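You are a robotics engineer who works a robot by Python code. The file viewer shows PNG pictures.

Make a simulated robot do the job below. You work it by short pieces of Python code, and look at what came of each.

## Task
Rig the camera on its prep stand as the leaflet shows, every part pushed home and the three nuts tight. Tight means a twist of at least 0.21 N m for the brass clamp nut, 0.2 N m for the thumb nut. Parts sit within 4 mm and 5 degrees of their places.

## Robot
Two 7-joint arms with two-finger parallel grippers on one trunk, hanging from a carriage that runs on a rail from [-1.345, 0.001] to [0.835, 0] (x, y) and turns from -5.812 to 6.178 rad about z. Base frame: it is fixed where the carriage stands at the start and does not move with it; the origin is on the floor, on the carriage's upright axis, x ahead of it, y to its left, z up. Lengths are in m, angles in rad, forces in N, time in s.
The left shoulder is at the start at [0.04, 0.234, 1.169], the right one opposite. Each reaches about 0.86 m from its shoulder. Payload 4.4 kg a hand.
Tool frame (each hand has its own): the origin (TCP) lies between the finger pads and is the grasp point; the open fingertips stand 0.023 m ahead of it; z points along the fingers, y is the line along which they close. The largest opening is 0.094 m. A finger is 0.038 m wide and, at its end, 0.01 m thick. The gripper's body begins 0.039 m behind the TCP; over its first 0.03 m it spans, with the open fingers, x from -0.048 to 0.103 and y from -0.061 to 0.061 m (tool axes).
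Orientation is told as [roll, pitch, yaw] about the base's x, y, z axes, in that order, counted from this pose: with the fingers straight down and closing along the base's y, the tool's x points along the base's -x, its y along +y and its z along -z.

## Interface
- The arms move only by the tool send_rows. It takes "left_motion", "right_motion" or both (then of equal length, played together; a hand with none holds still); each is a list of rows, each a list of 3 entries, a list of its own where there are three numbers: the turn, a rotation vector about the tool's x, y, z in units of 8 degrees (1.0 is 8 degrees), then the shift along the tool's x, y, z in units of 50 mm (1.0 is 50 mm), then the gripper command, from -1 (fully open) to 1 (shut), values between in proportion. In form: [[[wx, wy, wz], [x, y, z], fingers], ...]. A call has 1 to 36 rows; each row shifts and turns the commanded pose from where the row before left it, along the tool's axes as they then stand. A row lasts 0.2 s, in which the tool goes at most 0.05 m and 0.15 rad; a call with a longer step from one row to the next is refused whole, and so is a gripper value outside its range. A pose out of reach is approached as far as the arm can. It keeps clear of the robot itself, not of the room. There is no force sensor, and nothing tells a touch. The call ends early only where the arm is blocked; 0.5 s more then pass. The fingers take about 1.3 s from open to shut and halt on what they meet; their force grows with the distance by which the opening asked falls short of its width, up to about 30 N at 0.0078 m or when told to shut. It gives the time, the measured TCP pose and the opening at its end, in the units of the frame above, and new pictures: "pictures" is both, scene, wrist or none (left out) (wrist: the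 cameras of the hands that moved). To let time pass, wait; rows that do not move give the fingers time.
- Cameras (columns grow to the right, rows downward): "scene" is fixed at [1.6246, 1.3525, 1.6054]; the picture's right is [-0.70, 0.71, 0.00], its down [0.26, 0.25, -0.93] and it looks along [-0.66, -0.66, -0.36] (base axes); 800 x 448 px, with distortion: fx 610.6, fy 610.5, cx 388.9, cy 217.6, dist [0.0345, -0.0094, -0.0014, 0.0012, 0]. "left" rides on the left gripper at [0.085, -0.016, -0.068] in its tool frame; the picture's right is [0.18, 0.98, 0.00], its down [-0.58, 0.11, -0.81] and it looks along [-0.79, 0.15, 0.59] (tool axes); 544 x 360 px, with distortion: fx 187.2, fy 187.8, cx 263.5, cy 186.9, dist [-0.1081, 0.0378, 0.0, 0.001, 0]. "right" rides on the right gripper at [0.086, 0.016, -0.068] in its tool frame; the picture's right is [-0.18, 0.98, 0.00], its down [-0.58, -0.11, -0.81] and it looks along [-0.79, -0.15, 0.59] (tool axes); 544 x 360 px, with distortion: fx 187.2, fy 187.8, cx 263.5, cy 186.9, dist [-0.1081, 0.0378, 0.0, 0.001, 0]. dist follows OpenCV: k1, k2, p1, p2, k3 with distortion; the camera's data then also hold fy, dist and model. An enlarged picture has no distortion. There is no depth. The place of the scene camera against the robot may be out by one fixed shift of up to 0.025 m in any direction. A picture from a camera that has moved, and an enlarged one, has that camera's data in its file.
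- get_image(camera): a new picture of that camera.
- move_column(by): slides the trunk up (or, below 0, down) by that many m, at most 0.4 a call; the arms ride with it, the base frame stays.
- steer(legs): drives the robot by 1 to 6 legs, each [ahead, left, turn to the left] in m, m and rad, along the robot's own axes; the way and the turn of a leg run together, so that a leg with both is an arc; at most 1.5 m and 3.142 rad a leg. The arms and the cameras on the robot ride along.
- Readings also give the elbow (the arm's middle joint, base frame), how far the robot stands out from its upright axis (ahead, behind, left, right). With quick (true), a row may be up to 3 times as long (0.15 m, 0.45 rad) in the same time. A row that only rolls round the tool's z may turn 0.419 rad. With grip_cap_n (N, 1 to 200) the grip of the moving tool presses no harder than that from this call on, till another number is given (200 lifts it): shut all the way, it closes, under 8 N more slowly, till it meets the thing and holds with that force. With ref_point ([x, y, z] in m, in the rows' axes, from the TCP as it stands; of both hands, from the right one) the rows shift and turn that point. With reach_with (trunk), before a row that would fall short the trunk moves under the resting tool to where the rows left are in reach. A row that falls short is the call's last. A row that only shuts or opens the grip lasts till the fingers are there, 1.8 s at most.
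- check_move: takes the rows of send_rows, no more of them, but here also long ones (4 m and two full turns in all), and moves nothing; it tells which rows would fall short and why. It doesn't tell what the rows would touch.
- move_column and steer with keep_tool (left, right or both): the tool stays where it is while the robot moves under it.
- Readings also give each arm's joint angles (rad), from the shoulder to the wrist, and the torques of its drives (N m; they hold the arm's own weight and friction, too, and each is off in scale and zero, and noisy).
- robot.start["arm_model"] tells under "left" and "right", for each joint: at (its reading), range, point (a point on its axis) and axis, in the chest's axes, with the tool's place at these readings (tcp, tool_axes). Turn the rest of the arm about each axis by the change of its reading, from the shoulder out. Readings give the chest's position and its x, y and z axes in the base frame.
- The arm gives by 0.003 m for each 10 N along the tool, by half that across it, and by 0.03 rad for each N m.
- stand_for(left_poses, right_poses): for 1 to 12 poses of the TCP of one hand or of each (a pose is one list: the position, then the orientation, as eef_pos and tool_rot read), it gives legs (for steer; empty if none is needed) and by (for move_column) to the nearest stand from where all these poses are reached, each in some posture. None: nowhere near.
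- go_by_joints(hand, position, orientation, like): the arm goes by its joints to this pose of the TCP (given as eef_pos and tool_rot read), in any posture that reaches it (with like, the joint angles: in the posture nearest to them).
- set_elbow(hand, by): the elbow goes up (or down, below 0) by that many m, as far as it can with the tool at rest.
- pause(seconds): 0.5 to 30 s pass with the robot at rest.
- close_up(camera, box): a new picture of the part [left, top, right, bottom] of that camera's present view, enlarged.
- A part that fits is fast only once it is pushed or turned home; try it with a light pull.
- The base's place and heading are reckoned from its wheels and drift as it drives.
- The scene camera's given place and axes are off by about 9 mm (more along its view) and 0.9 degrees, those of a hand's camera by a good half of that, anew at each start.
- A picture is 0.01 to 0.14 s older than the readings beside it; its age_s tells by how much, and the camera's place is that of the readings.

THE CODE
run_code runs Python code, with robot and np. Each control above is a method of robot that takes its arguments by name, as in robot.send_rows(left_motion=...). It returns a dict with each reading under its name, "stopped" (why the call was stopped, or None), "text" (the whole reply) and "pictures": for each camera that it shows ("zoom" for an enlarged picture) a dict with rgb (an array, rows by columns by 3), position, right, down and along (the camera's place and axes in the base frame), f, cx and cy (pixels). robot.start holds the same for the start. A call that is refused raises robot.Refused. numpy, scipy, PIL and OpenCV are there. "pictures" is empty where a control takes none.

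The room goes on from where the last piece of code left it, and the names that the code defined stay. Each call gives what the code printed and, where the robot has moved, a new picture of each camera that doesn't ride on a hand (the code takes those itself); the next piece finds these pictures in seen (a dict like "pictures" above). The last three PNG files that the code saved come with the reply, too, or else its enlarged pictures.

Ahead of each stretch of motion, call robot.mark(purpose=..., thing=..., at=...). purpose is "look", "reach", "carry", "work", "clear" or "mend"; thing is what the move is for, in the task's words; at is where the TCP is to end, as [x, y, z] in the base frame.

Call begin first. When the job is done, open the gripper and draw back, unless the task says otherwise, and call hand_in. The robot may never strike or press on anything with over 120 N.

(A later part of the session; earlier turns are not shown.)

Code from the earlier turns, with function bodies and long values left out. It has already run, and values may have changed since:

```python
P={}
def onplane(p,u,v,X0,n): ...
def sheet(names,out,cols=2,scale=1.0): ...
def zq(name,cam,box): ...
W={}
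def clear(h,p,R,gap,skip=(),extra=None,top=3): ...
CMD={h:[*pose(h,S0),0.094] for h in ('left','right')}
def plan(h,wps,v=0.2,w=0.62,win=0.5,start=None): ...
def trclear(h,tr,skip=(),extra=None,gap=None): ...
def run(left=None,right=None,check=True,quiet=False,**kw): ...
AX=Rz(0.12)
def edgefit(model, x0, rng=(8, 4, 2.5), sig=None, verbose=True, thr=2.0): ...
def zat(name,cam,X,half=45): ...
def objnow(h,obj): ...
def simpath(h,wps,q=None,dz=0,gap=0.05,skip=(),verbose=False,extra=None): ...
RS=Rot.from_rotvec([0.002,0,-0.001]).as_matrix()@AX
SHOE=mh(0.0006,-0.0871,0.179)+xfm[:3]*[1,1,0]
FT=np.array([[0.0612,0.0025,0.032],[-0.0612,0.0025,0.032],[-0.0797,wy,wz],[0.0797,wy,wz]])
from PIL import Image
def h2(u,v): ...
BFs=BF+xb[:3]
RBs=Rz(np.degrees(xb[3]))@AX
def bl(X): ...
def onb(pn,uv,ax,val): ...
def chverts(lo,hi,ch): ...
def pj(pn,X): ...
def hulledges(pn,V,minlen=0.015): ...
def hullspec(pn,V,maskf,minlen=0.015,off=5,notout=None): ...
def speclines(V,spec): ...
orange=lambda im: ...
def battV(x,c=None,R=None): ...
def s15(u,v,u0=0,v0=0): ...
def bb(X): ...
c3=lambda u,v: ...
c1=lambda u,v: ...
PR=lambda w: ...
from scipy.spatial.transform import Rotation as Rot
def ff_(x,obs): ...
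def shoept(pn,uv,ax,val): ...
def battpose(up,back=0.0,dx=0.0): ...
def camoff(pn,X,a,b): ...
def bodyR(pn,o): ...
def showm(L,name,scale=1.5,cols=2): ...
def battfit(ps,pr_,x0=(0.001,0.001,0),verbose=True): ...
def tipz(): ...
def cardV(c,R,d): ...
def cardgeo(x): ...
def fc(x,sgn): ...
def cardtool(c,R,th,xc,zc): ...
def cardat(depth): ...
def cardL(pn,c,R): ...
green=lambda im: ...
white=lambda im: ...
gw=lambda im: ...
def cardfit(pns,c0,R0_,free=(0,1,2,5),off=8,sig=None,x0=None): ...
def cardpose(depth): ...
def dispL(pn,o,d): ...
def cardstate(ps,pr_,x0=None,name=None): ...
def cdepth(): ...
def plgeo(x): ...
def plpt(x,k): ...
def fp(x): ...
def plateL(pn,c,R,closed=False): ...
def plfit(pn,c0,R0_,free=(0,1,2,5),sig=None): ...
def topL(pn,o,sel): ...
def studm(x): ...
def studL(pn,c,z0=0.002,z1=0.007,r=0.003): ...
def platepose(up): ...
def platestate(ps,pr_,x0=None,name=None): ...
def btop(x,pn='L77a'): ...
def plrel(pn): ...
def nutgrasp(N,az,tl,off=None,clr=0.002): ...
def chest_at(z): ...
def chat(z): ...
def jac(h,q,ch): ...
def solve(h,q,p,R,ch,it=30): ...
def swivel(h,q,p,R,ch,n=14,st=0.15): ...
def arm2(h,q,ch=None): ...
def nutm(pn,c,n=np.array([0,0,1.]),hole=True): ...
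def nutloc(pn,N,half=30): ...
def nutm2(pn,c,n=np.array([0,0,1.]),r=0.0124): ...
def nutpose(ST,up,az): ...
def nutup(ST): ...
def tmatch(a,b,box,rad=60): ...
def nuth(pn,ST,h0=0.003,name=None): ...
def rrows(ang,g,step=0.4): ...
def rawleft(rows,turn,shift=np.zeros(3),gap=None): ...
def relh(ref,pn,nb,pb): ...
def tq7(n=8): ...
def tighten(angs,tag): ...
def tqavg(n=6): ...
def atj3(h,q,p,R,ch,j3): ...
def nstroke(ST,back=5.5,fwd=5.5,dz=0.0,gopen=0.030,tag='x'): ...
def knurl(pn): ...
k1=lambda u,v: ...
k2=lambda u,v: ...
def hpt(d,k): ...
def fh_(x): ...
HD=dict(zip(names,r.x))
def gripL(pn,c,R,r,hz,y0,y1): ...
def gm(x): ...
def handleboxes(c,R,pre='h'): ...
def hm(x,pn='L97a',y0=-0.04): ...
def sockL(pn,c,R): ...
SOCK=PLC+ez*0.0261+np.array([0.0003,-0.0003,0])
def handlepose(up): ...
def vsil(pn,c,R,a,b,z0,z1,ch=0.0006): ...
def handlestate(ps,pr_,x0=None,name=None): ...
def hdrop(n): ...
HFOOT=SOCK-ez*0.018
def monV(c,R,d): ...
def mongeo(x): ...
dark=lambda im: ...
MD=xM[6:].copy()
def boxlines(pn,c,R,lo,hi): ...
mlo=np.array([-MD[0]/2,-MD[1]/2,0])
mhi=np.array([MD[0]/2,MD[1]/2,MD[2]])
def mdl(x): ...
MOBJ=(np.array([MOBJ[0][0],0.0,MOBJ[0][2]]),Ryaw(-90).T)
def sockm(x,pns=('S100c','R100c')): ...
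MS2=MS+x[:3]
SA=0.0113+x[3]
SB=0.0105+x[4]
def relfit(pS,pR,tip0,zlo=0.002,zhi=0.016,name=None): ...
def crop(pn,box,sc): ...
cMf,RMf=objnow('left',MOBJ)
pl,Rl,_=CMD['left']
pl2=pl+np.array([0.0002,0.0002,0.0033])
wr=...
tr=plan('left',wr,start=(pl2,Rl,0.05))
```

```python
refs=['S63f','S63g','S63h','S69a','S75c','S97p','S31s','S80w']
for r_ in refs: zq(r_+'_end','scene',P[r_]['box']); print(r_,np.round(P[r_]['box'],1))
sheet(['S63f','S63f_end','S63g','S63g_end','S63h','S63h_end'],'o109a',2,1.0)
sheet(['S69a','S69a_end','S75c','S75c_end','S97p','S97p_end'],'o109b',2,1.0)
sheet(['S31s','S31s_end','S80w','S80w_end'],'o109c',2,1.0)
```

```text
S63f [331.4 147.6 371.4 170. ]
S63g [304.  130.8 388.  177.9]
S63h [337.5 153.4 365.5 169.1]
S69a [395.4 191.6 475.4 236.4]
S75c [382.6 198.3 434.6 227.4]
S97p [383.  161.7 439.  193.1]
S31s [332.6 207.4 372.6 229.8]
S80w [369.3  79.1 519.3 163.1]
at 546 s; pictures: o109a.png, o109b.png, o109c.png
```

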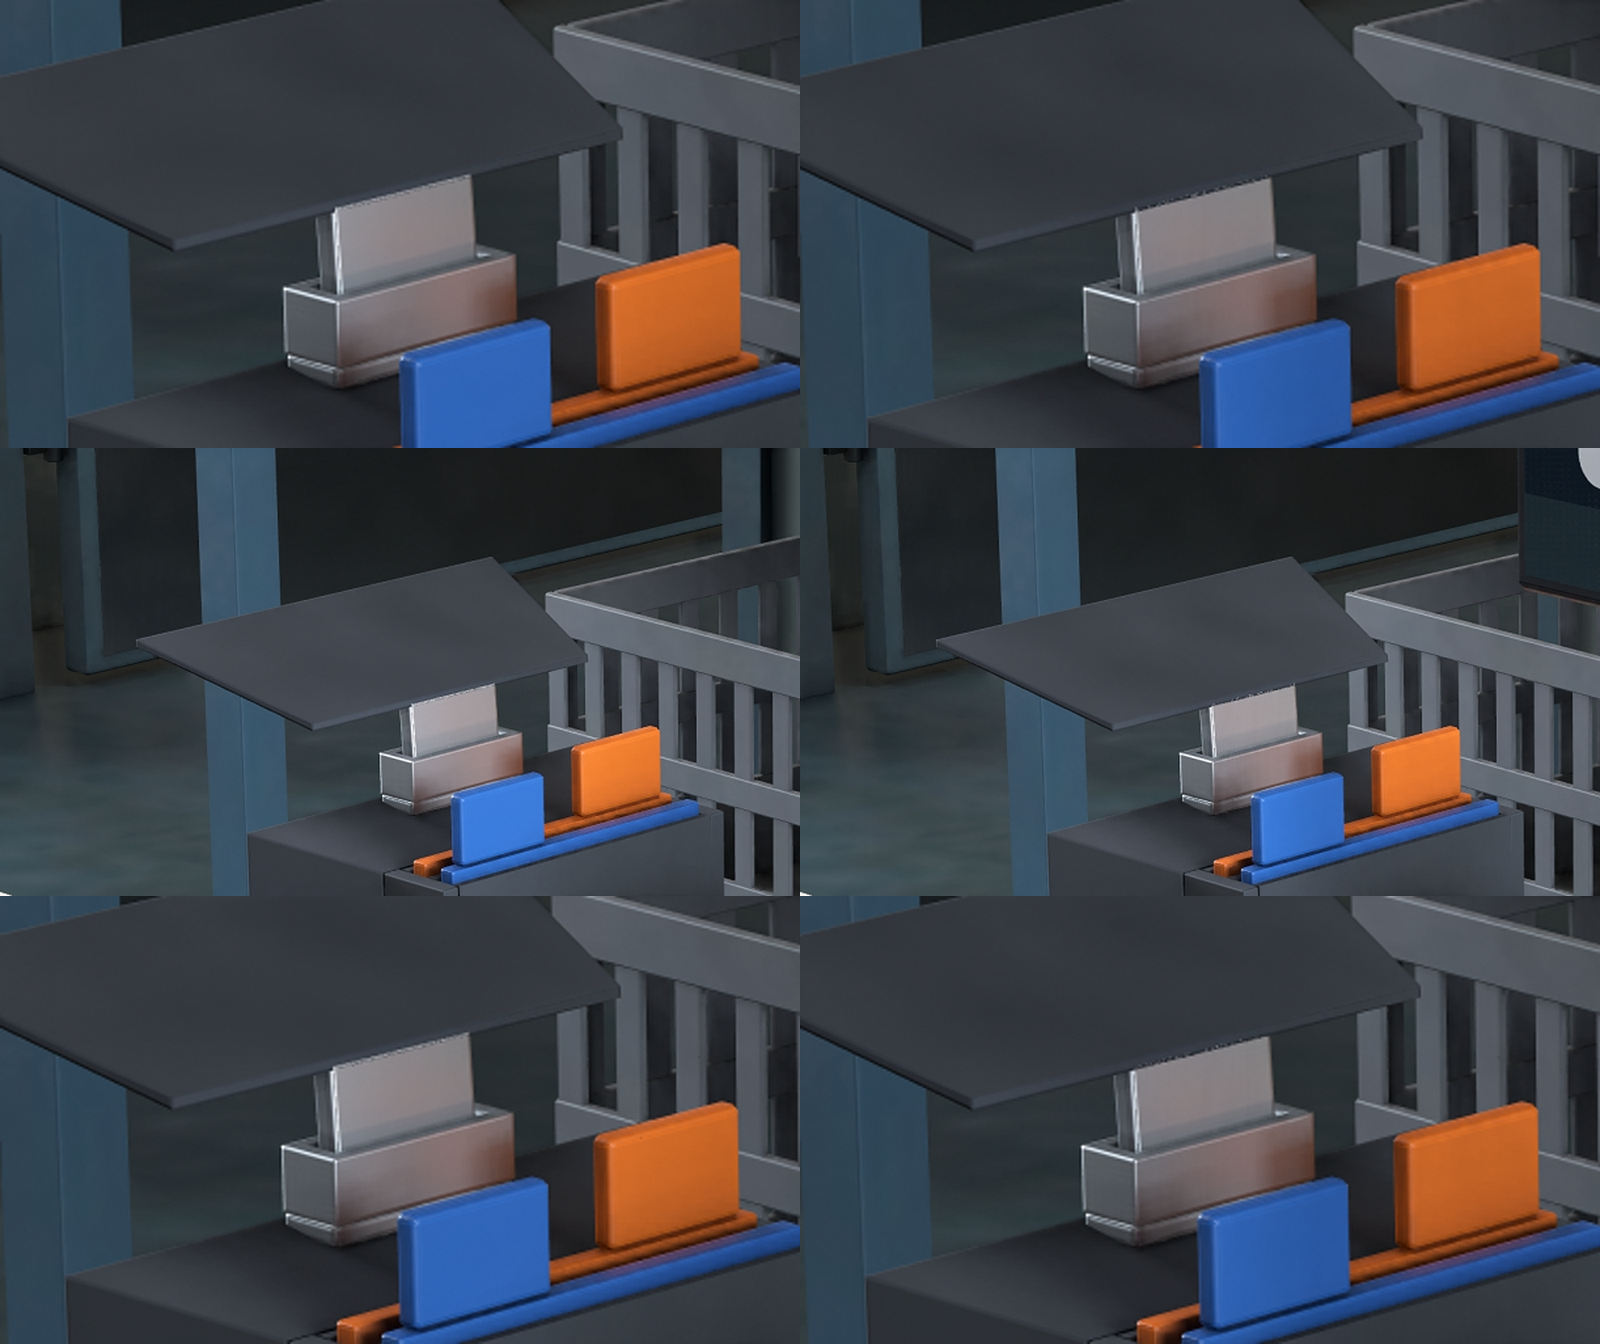

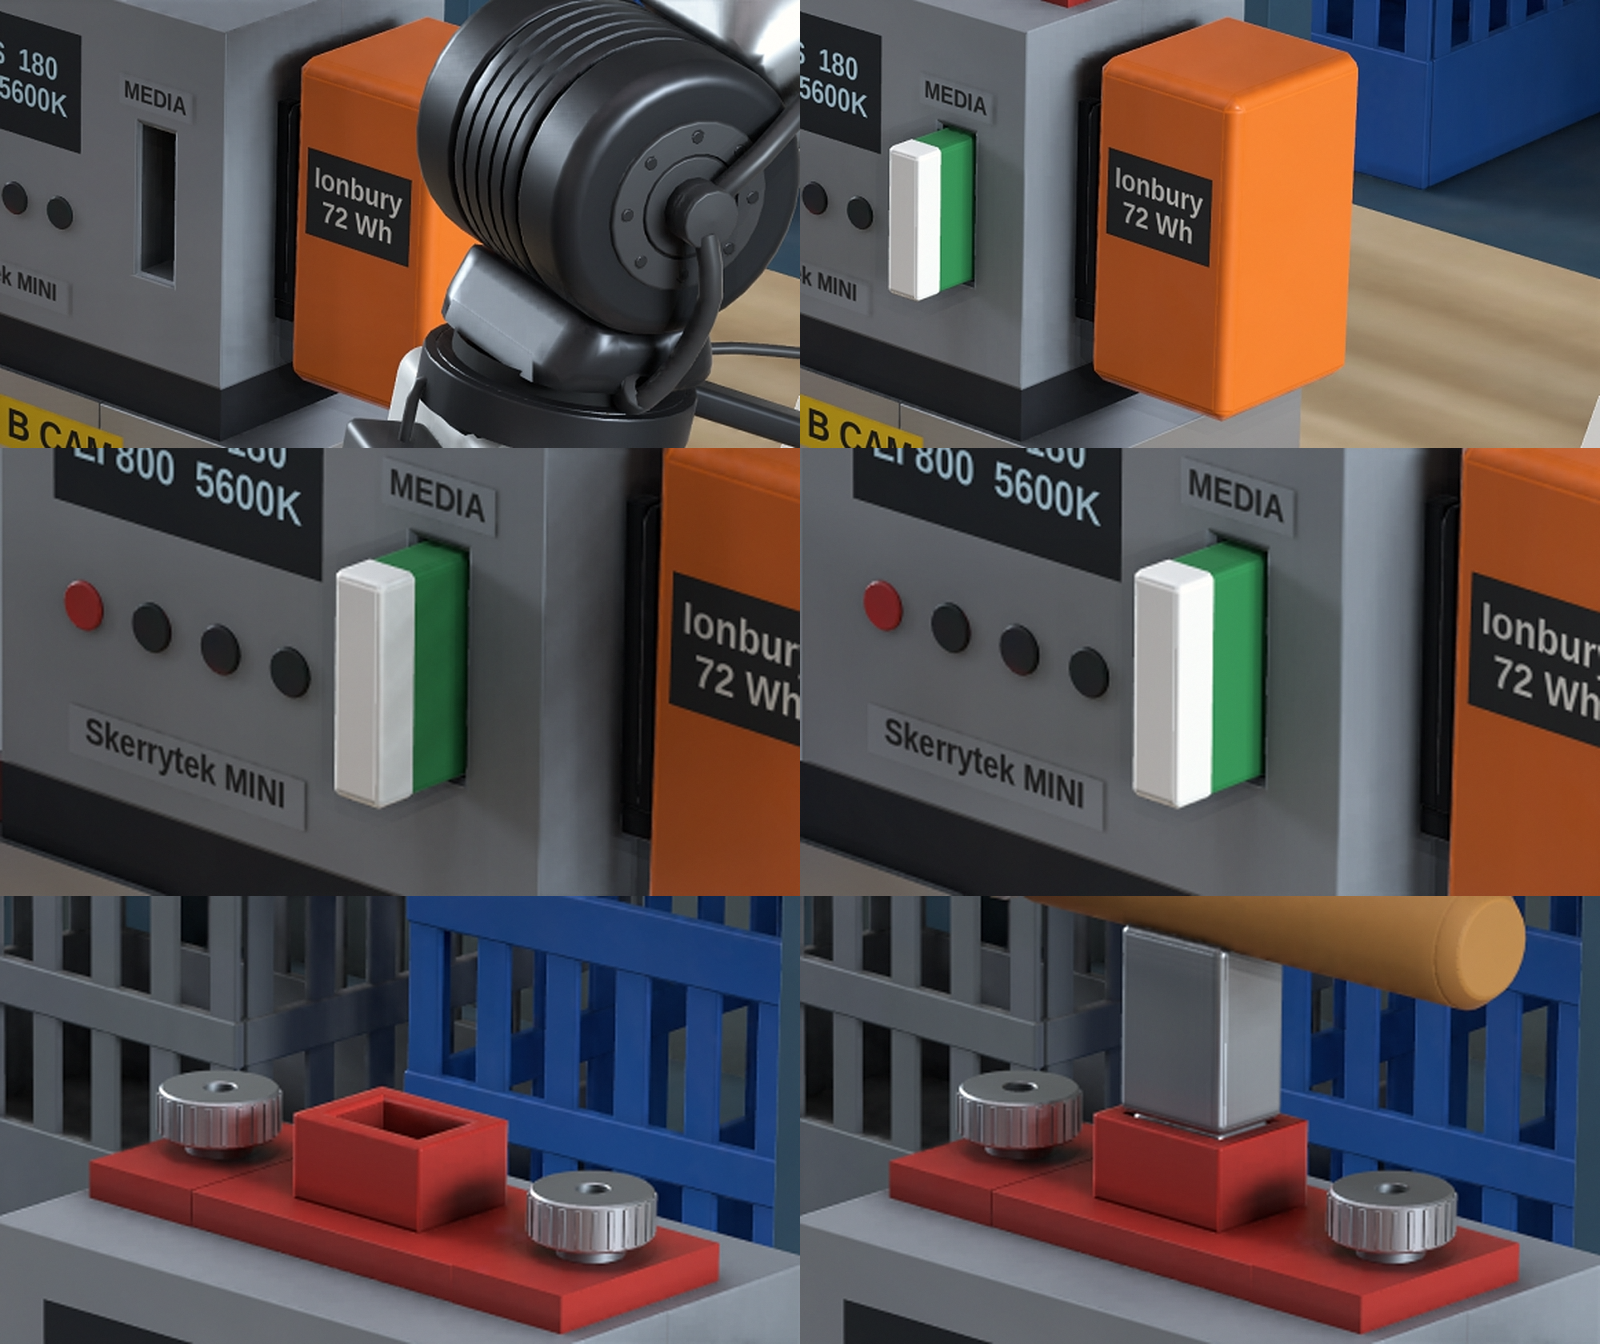

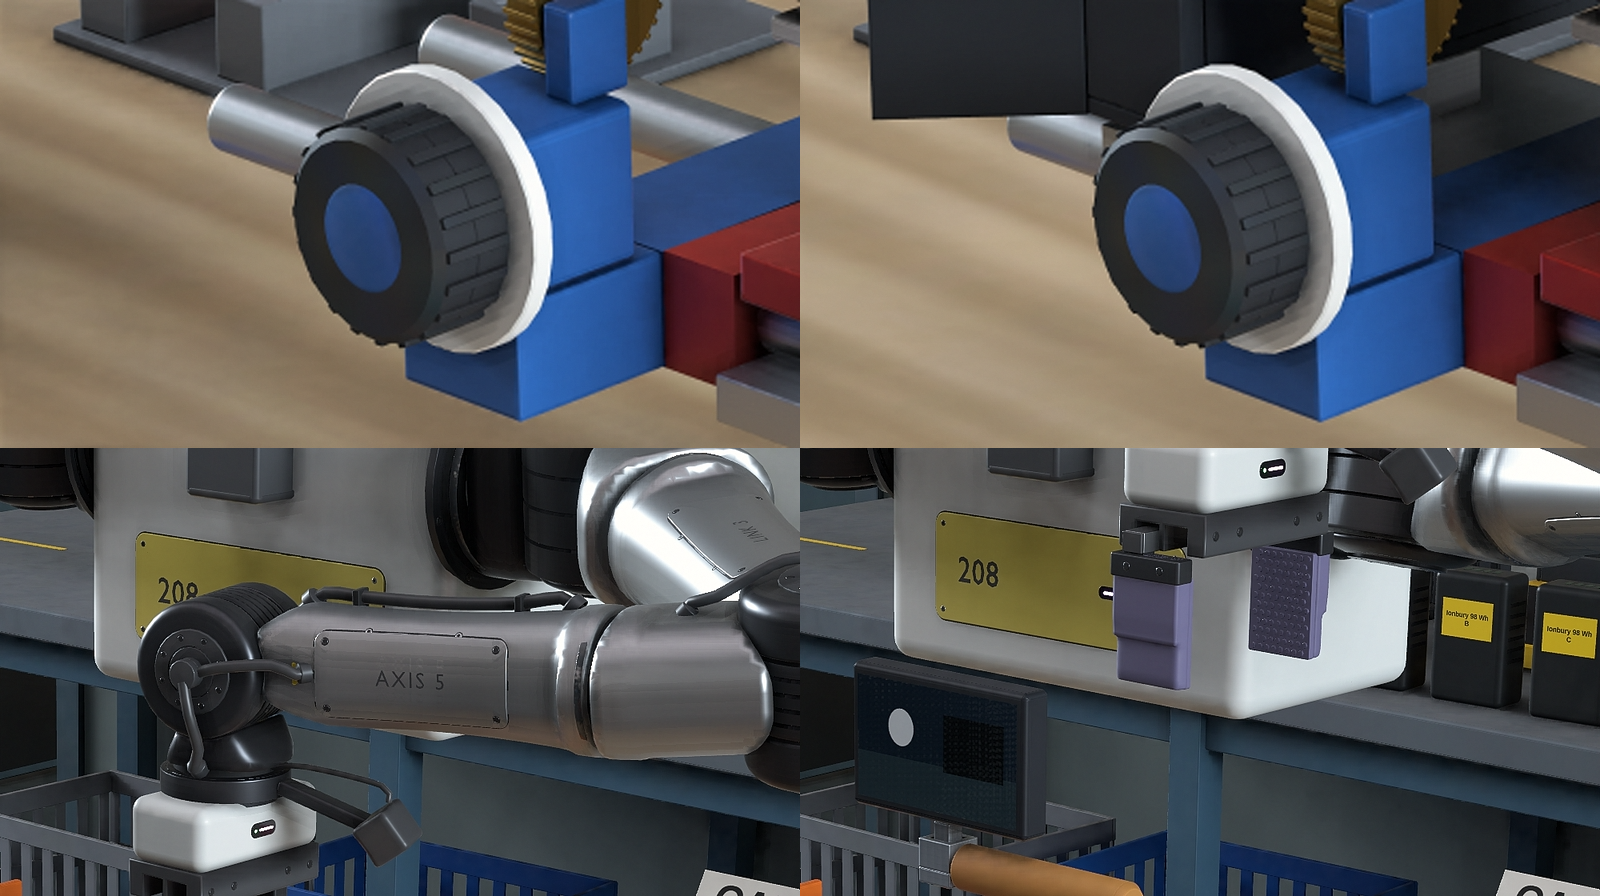

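```python
ks=list(P.keys()); i0=ks.index('S57f'); i1=ks.index('S64a')
for k in ks[i0:i1]: print(k,P[k].get('cam'),np.round(P[k].get('box',[0]),0), np.round(P[k]['tp'],4) if 'tp' in P[k] else '')
print(HD,SOCK,HFOOT,SHOE)
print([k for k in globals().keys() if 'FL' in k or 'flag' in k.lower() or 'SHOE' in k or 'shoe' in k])
```

```text
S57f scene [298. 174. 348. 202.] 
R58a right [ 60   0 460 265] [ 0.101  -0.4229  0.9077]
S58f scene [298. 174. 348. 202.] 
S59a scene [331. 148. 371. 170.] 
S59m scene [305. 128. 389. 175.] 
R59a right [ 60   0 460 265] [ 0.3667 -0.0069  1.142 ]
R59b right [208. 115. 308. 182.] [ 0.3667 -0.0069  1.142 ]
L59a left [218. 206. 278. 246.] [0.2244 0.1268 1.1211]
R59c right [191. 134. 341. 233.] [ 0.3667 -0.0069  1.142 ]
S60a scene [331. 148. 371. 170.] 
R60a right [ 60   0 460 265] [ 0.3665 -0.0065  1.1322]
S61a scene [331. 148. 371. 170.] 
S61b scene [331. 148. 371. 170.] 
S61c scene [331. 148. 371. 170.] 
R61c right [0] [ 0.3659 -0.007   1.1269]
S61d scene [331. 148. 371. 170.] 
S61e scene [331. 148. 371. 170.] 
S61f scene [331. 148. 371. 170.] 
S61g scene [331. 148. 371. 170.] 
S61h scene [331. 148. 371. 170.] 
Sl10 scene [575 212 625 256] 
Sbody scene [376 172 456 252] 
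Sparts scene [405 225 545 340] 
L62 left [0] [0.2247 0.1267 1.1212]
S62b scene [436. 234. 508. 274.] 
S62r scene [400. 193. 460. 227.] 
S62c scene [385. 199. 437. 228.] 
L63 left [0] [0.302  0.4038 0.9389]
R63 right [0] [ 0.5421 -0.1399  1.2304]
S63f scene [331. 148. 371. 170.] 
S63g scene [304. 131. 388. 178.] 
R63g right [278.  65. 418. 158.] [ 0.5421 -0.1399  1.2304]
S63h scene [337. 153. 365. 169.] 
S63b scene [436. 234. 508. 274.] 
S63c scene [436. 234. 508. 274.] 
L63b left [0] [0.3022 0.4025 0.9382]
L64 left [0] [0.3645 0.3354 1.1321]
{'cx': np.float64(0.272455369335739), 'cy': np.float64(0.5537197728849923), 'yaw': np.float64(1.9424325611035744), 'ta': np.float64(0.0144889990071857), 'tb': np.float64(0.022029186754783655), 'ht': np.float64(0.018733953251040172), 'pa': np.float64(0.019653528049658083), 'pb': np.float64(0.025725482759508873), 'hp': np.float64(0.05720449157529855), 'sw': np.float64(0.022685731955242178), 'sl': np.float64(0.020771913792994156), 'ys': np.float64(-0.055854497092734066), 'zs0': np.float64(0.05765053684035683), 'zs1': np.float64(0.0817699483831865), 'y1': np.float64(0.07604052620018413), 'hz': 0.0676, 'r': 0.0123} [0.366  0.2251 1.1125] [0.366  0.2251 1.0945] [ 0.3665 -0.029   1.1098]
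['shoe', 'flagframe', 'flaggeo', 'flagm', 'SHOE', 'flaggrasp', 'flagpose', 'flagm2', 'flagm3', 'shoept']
at 546 s; pictures: none, as the robot has not moved
```

```python
seq=['S59a','S60a','S61a','S61b','S61c','S61d','S61e','S61f','S61g','S61h','S63f','S63f_end']
from PIL import ImageDraw
o=Image.new('RGB',(4*480,3*540))
for k,pn in enumerate(seq):
    im=Image.fromarray(P[pn]['rgb']).crop((250,60,570,420)).resize((480,540),Image.LANCZOS); ImageDraw.Draw(im).text((5,5),pn,fill=(255,255,0))
    o.paste(im,((k%4)*480,(k//4)*540))
o.save('o110a.png')
```

```text
at 546 s; pictures: o110a.png
```

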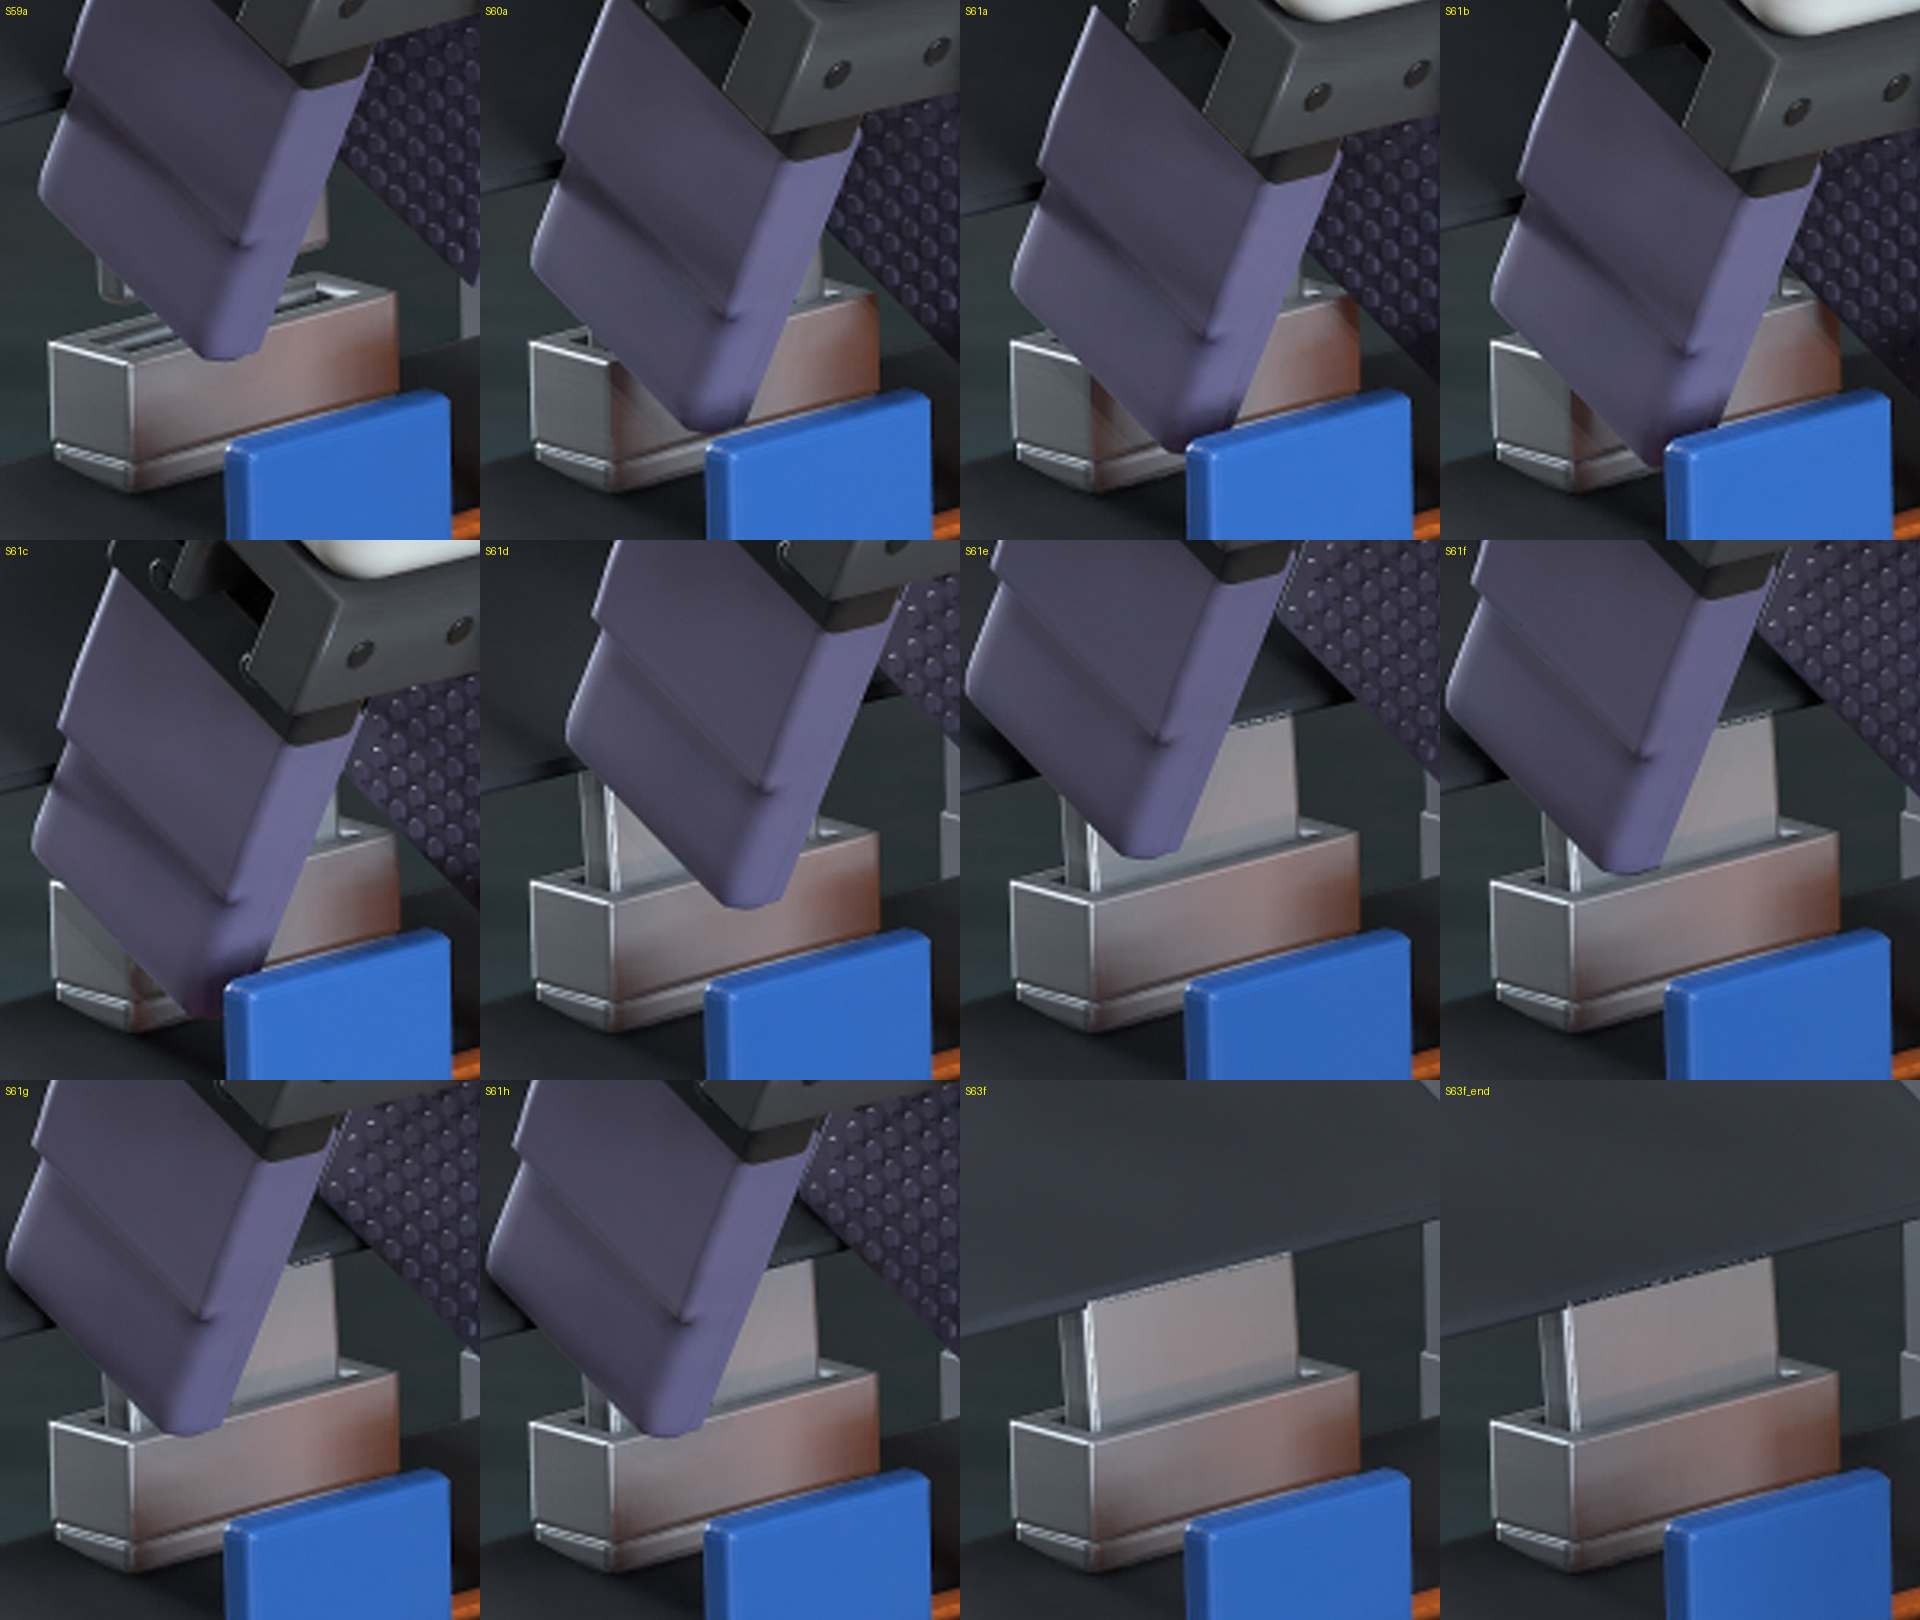

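```python
import linecache
def relfit2(pS,pR,name=None):
    def m(x):
        c=MS2+np.array([x[0],x[1],x[2]]); a=SA+x[3]; b=SB+x[4]; Rk=np.eye(3)
        L=[vsil(pS,c,Rk,a,b,-0.014,-0.001)[0],vsil(pS,c,Rk,a,b,-0.004,-0.001)[1]]
        L+=vsil(pR,c,Rk,a,b,-0.010,-0.001)
        t_=c+np.array([x[5],x[6],0])
        for pn in (pS,pR): L+=vsil(pn,t_,Rk,0.0059+x[7],0.0058+x[8],0.0025,0.0065,ch=0.0007)
        return L
    x=edgefit(m,np.zeros(9),rng=(4,2.5,2),sig=[.003,.003,.0003,.001,.001,.004,.004,.0003,.0003],verbose=False)
    print(pS,'sock',np.round(x[:5]*1000,2),'stem-sock',np.round(x[5:7]*1000,2),'ab',np.round(x[7:]*1000,2))
    if name: showm(m(x),name,1.2,2)
for a,b in (('S104a','R104a'),('S105a','R105a'),('S106a','R106a'),('S108a','R108a')): relfit2(a,b,'o111a' if a=='S108a' else None)
zat('R111a','right',MS2+np.array([0,0.0,0.045]),60)
zat('S111a','scene',MS2+np.array([0,0.0,0.045]),45)
V0=monV(cMf,RMf,MD)
spec=hullspec('R111a',V0,dark)+hullspec('S111a',V0,dark); print(len(spec))
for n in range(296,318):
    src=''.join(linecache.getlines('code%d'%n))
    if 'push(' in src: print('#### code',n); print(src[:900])
```

```text
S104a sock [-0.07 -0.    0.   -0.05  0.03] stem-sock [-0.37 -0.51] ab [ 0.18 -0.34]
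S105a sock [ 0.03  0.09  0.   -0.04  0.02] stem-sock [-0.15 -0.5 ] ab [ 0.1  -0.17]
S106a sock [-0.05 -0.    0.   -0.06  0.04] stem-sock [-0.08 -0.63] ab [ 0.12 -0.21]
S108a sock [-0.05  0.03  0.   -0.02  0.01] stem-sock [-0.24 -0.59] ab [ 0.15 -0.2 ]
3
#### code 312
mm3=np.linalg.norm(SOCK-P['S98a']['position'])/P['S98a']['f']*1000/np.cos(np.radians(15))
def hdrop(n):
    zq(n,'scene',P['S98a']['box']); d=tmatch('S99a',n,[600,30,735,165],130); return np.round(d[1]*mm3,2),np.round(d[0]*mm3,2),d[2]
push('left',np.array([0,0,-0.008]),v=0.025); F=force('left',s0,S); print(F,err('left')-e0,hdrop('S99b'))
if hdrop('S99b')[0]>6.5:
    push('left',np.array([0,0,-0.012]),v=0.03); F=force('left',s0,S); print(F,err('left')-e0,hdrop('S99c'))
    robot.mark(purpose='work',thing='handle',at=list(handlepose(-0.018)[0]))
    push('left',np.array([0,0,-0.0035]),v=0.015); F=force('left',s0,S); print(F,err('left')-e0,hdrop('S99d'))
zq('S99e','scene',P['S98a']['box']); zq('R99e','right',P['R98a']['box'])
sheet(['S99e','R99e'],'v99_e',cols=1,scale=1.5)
at 546 s; pictures: o111a.png
```

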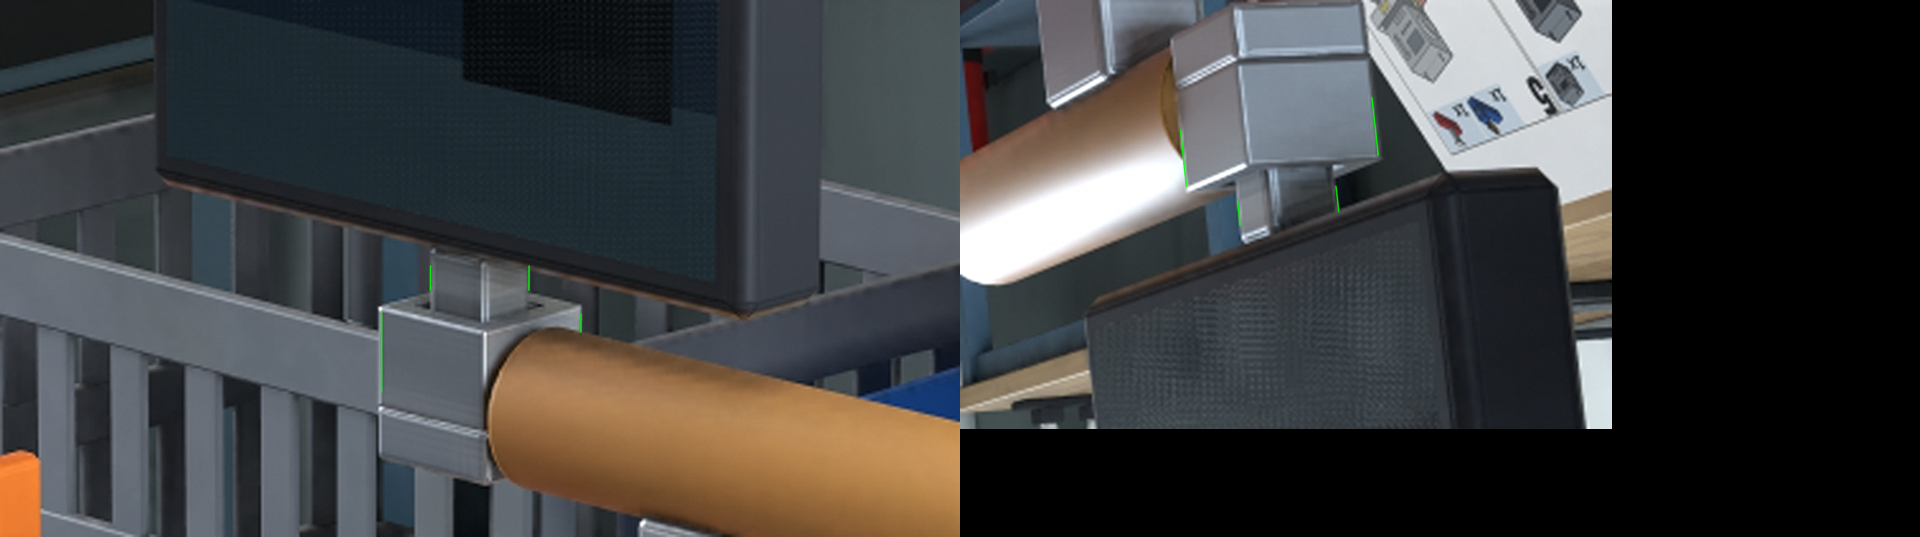

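```python
import re
for n in range(1,335):
    src=''.join(linecache.getlines('code%d'%n))
    if 'linecache' in src: continue
    ls=[l.strip() for l in src.split('\n') if re.search(r'\bpush(rot)?\(|robot\.mark|grip\(',l) and not l.strip().startswith('def ')]
    if any('push' in l for l in ls):
        out=[]
        for l in ls:
            m=re.search(r"purpose='(\w+)',thing='([^']+)'",l)
            if m: out.append('[%s %s]'%m.groups())
            for m in re.finditer(r"(push(?:rot)?\([^;#]*|grip\([^;#]*)",l): out.append(m.group(1).replace('np.array','')[:70])
            if '#' in l: out.append(l[l.index('#'):][:50])
        print(n,' | '.join(out))
print(np.round(Rot.from_matrix(RS).as_rotvec()*1000,1),np.round(Rot.from_matrix(AX).as_rotvec()*1000,1),np.round(Rot.from_matrix(RBs).as_rotvec()*1000,1))
```

```text
40 [work first rod] | push('right',p1-CMD['right'][0],v=0.03,R=R1) | push('right',AX@ey*0.083,v=0.06)
41 push('right',AX@ey*0.006,v=0.02)
42 push('right',AX@ey*0.005,v=0.02)
45 [work second rod] | push('right',AX@ey*0.083,v=0.06) | push('right',AX@ey*0.011,v=0.03)
50 [carry red clamp bar] | push('right',[0.0004,0.0004,-0.0115],v=0.025)
51 push('right',[0,-0.0002,-0.0085],v=0.03) | [clear red clamp bar] | grip(right=0.042)
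62 [work brass clamp nut] | push('left',[0.0005,0.0003,-0.009],v=0.02)
63 push('left',[0,0,-0.003],v=0.02)
64 push('left',[0,0,-0.0025],v=0.02)
97 push('right',AX@([-0.0004,0.128,-0.0005]),v=0.08)
101 [work follow focus] | push('right',AX@([-0.0003,0.130,-0.0003]),v=0.07)
102 push('right',AX@([0,0.0105,0]),v=0.02)
133 pushrot('left',AX@ey*0.0025+[-0.0003,0,0],[0.016,0,0],LF)
134 pushrot('left',AX@ey*0.008,[-0.003,0,0],LF)
147 [work focus wheel] | push('left',-nn*0.0095,v=0.015)
207 [carry flag] | push('right',([-0.0003,0,-0.0032]),v=0.015)
208 push('right',([0,0,-0.0017]),v=0.012)
211 [work flag] | push('right',([0,0,-0.003]),v=0.012)
212 push('right',([0,0,-0.003]),v=0.012)
213 push('right',([0,0,-0.0018]),v=0.012)
235 pushrot('left',([0.001,-0.0051,-0.003]),([0.0016,-0.0055,-0.0015]),tip
236 push('left',([0,-0.0002,-0.012]),v=0.03) | push('left',([0,0,-0.014]),v=0.04)
237 push('left',([0.0003,0.0002,-0.033]),v=0.06) | push('left',([0,0,-0.0065]),v=0.015)
238 [work battery] | push('left',([0,0,-0.002]),v=0.012)
249 pushrot('left',([-0.0055,-0.001,0.0008]),([0.005,-0.0066,-0.0058]),tip | push('left',([-0.009,-(d[1]-0.0003)*0.6,-d[2]*0.6]),v=0.025)
250 push('left',([-0.025,0,0]),v=0.05) | [work card] | push('left',([-0.0045,0,0]),v=0.025)
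251 push('left',([-0.002,0,0]),v=0.012)
261 pushrot('left',([-0.0008,0.0001,-0.005]),([0.0042,-0.0035,-0.006]),c,v
262 push('left',([-0.0003,-0.0005,-0.0065]),v=0.02) | push('left',([0,0,-d[2]+0.001]),v=0.03) | [work top plate] | push('left',([0,0,-0.003]),v=0.015)
276 push('left',([-0.0001,0.0001,-0.008]),v=0.025) | push('left',([0,0,-0.003]),v=0.02)
277 push('left',([0,-0.0003,-0.0015]),v=0.012)
278 push('left',([0,0,-dzz]),v=0.02)
295 push('left',([-0.0002,-0.0001,-0.008]),v=0.025) | push('left',([0,0,-(16.0-d[1]*mm2-3.8)/1000]),v=0.02)
311 pushrot('left',([-0.0003,-0.0023,-0.0045]),([0.005,-0.008,0.001]),c,v=
312 push('left',([0,0,-0.008]),v=0.025) | push('left',([0,0,-0.012]),v=0.03) | [work handle] | push('left',([0,0,-0.0035]),v=0.015)
329 push('left',([-0.0012,-0.0002,-0.0060]),0.02)
330 push('left',([0,0,-0.009]),0.015)
331 push('left',([0,-0.0002,-0.0125]),0.015)
333 [work monitor] | push('left',([0.0002,0.0002,-0.0020]),0.01)
[ 2.  -0.   1.1] [0.  0.  2.1] [0.  0.  1.8]
at 546 s; pictures: none, as the robot has not moved
```

```python
import cv2
def patch(pn,c,u,v,nu=120,nv=120,res=0.00015):
    "rectified patch of a plane through c with axes u,v"
    a=(np.arange(nu)-nu/2)*res; b=(np.arange(nv)-nv/2)*res
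    X=c+a[None,:,None]*u+b[:,None,None]*v
    uv=pj(pn,X.reshape(-1,3)).reshape(nv,nu,2).astype(np.float32)
    im=P[pn]['rgb']; H,Wd=im.shape[:2]
    if uv[...,0].min()<0 or uv[...,1].min()<0 or uv[...,0].max()>Wd-1 or uv[...,1].max()>H-1: return None
    return cv2.remap(np.ascontiguousarray(im),uv[...,0],uv[...,1],cv2.INTER_CUBIC)
def pshift(A,B):
    a=cv2.cvtColor(A,cv2.COLOR_RGB2GRAY).astype(np.float32); b=cv2.cvtColor(B,cv2.COLOR_RGB2GRAY).astype(np.float32)
    M=np.eye(2,3,dtype=np.float32)
    try: cc,M=cv2.findTransformECC(a,b,M,cv2.MOTION_TRANSLATION,(3,100,1e-6),None,5)
    except Exception as e: return None
    return M[:,2],cc
zq('Send1','scene',[376,186,446,246])
sc=P['Send1']; ur=np.array(sc['right']); vd=np.array(sc['down'])
def pt(pn,u,v,x): return onplane(P[pn],u,v,np.array([x,0,0]),np.array([1.,0,0]))
Image.fromarray(sc['rgb']).save('o112a.png')
print(sc['rgb'].shape, BFs, W['body'][:2])
```

```text
(448, 800, 3) [0.3659 0.2254 0.9624] (array([-0.07 , -0.048,  0.   ]), array([0.07 , 0.048, 0.124]))
at 546 s; pictures: o112a.png
```

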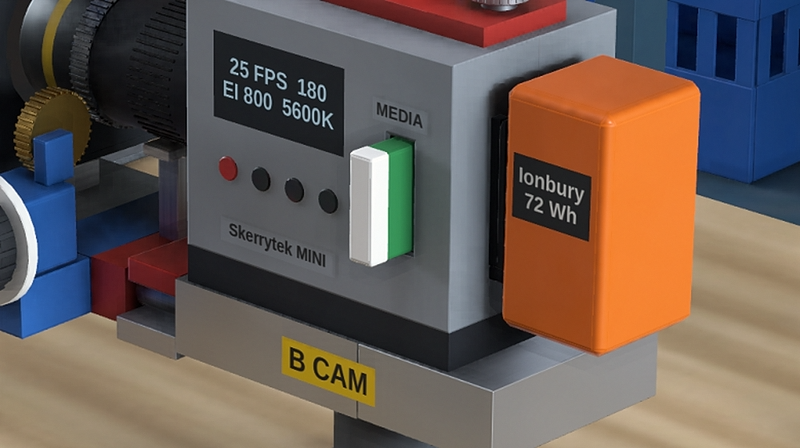

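```python
feat={'disp':pt('Send1',280,95,0.414),'media':pt('Send1',400,115,0.414),'skerry':pt('Send1',277,247,0.414),'bcam':pt('Send1',328,370,0.425),'ionb':pt('Send1',551,195,0.398)}
res=0.00025
ref={k:patch('Send1',c,ur,vd,90,50,res) for k,c in feat.items()}
for pn in P:
    if not isinstance(P[pn],dict) or P[pn].get('cam')!='scene' or 'rgb' not in P[pn] or P[pn]['f']<2500: continue
    o=[]
    for k,c in feat.items():
        try: A=patch(pn,c,ur,vd,90,50,res)
        except Exception: A=None
        if A is None: continue
        r=pshift(ref[k],A)
        if r is not None and r[1]>0.9: o.append('%s %s'%(k,np.round(r[0]*res*1000,2)))
    if o: print(pn,' | '.join(o))
```

```text
Sst bcam [-0.06 -0.04]
Sst2 bcam [-0.06 -0.04]
Sb1 media [0.24 0.  ] | skerry [0.22 0.07]
Sg disp [ 0.19 -1.4 ] | media [-0.07 -1.34] | skerry [ 0.03 -1.34] | bcam [ 0.03 -0.01]
Sg0 disp [-0.26 -0.17] | media [-0.74 -0.02] | skerry [-0.26 -0.2 ] | bcam [ 0.03 -0.01]
Sg1 disp [-0.01 -0.18]
Sg2 disp [ 0.17 -0.13] | media [ 0.08 -0.09] | skerry [ 0.16 -0.14] | bcam [ 0.03 -0.01]
Sa2 disp [ 0.33 -0.07] | skerry [ 0.33 -0.05]
d disp [ 0.08 -0.18] | media [-0.04 -0.16] | skerry [ 0.08 -0.21] | bcam [-0.07 -0.12]
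S22b disp [ 0.17 -0.06]
S23b disp [ 0.2  -0.05]
S23c disp [ 0.25 -0.05]
Sb0 media [ 0.13 -0.02] | skerry [0.22 0.  ]
S24b disp [0.2  0.02]
S25b disp [0.2  0.02]
S35m disp [ 0.21 -0.18]
S37m disp [ 0.18 -0.03]
S38m disp [ 0.15 -0.23]
S39m disp [ 0.18 -0.04] | media [ 0.23 -0.04] | skerry [ 0.19 -0.04]
S40m disp [ 0.17 -0.16] | media [ 0.2  -0.18] | skerry [ 0.17 -0.21]
S41m disp [ 0.18 -0.19] | media [ 0.23 -0.2 ] | skerry [ 0.18 -0.26]
Sbody disp [ 0.14 -0.12] | media [ 0.16 -0.14] | skerry [ 0.13 -0.13] | bcam [-0.03 -0.12]
S62r media [0.26 0.01]
S62c media [ 0.31 -0.01] | skerry [ 0.26 -0.07]
S64a media [ 0.2  -0.09]
S65a media [ 0.21 -0.09]
S66a media [ 0.18 -0.09]
S67a media [ 0.1  -0.06]
S67b media [-0.11 -0.05]
S67c media [-0.11 -0.04]
S69a media [-0.11 -0.05] | ionb [-0.17 -0.05]
S73a skerry [ 0.07 -0.1 ]
S73b skerry [ 0.19 -0.07]
S75c media [ 0.34 -0.  ] | skerry [ 0.25 -0.05]
S69a_end media [ 0.01 -0.01] | ionb [ 0.01 -0.04]
S75c_end media [0.12 0.04] | skerry [ 0.09 -0.03]
Send1 disp [-0. -0.] | media [0. 0.] | skerry [0. 0.] | bcam [ 0. -0.] | ionb [0. 0.]
at 546 s; pictures: none, as the robot has not moved
```

```python
mmp=np.linalg.norm(SHOE-P['S61a']['position'])/P['S61a']['f']*1000
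print('mm/px',mmp)
seq=['S59a','S60a','S61a','S61b','S61c','S61d','S61e','S61f','S61g','S61h','S63f','S63f_end']
for pn in seq:
    print(pn,'corner',tmatch('S63f',pn,(130,205,215,262),130),'shoe',tmatch('S63f',pn,(275,345,345,392),10))
o=Image.new('RGB',(1600,3*448))
for k,pn in enumerate(['S60a','S61a','S61b','S61c','S61d','S63f']):
    o.paste(Image.fromarray(P[pn]['rgb']),((k%2)*800,(k//2)*448))
o.save('o113a.png')
print(W['mbblock'],W['mbframe'],FT)
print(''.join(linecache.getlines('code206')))
```

```text
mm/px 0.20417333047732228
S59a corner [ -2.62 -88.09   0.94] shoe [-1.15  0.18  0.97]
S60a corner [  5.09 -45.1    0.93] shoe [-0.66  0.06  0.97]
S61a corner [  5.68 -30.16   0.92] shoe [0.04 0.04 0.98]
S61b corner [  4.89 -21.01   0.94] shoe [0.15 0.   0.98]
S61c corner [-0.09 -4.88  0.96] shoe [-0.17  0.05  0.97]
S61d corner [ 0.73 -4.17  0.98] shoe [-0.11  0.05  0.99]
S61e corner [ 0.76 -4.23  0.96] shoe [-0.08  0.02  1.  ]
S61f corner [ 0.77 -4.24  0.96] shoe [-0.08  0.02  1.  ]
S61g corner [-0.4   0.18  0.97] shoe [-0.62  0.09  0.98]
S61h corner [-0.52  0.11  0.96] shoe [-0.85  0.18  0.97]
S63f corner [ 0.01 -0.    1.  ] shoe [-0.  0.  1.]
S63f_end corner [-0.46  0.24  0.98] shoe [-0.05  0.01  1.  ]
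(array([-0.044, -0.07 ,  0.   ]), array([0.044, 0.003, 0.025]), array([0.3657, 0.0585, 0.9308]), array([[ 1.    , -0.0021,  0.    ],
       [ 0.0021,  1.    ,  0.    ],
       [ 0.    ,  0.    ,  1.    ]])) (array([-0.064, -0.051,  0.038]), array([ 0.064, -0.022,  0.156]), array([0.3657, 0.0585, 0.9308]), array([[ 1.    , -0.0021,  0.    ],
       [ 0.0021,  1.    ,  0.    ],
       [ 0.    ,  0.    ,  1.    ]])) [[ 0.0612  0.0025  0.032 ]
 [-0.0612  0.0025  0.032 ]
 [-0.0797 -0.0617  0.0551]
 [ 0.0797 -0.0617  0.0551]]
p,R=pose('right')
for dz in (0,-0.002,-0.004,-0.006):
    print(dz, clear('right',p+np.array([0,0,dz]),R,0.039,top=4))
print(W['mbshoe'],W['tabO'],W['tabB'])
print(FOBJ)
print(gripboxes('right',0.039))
at 546 s; pictures: o113a.png
```

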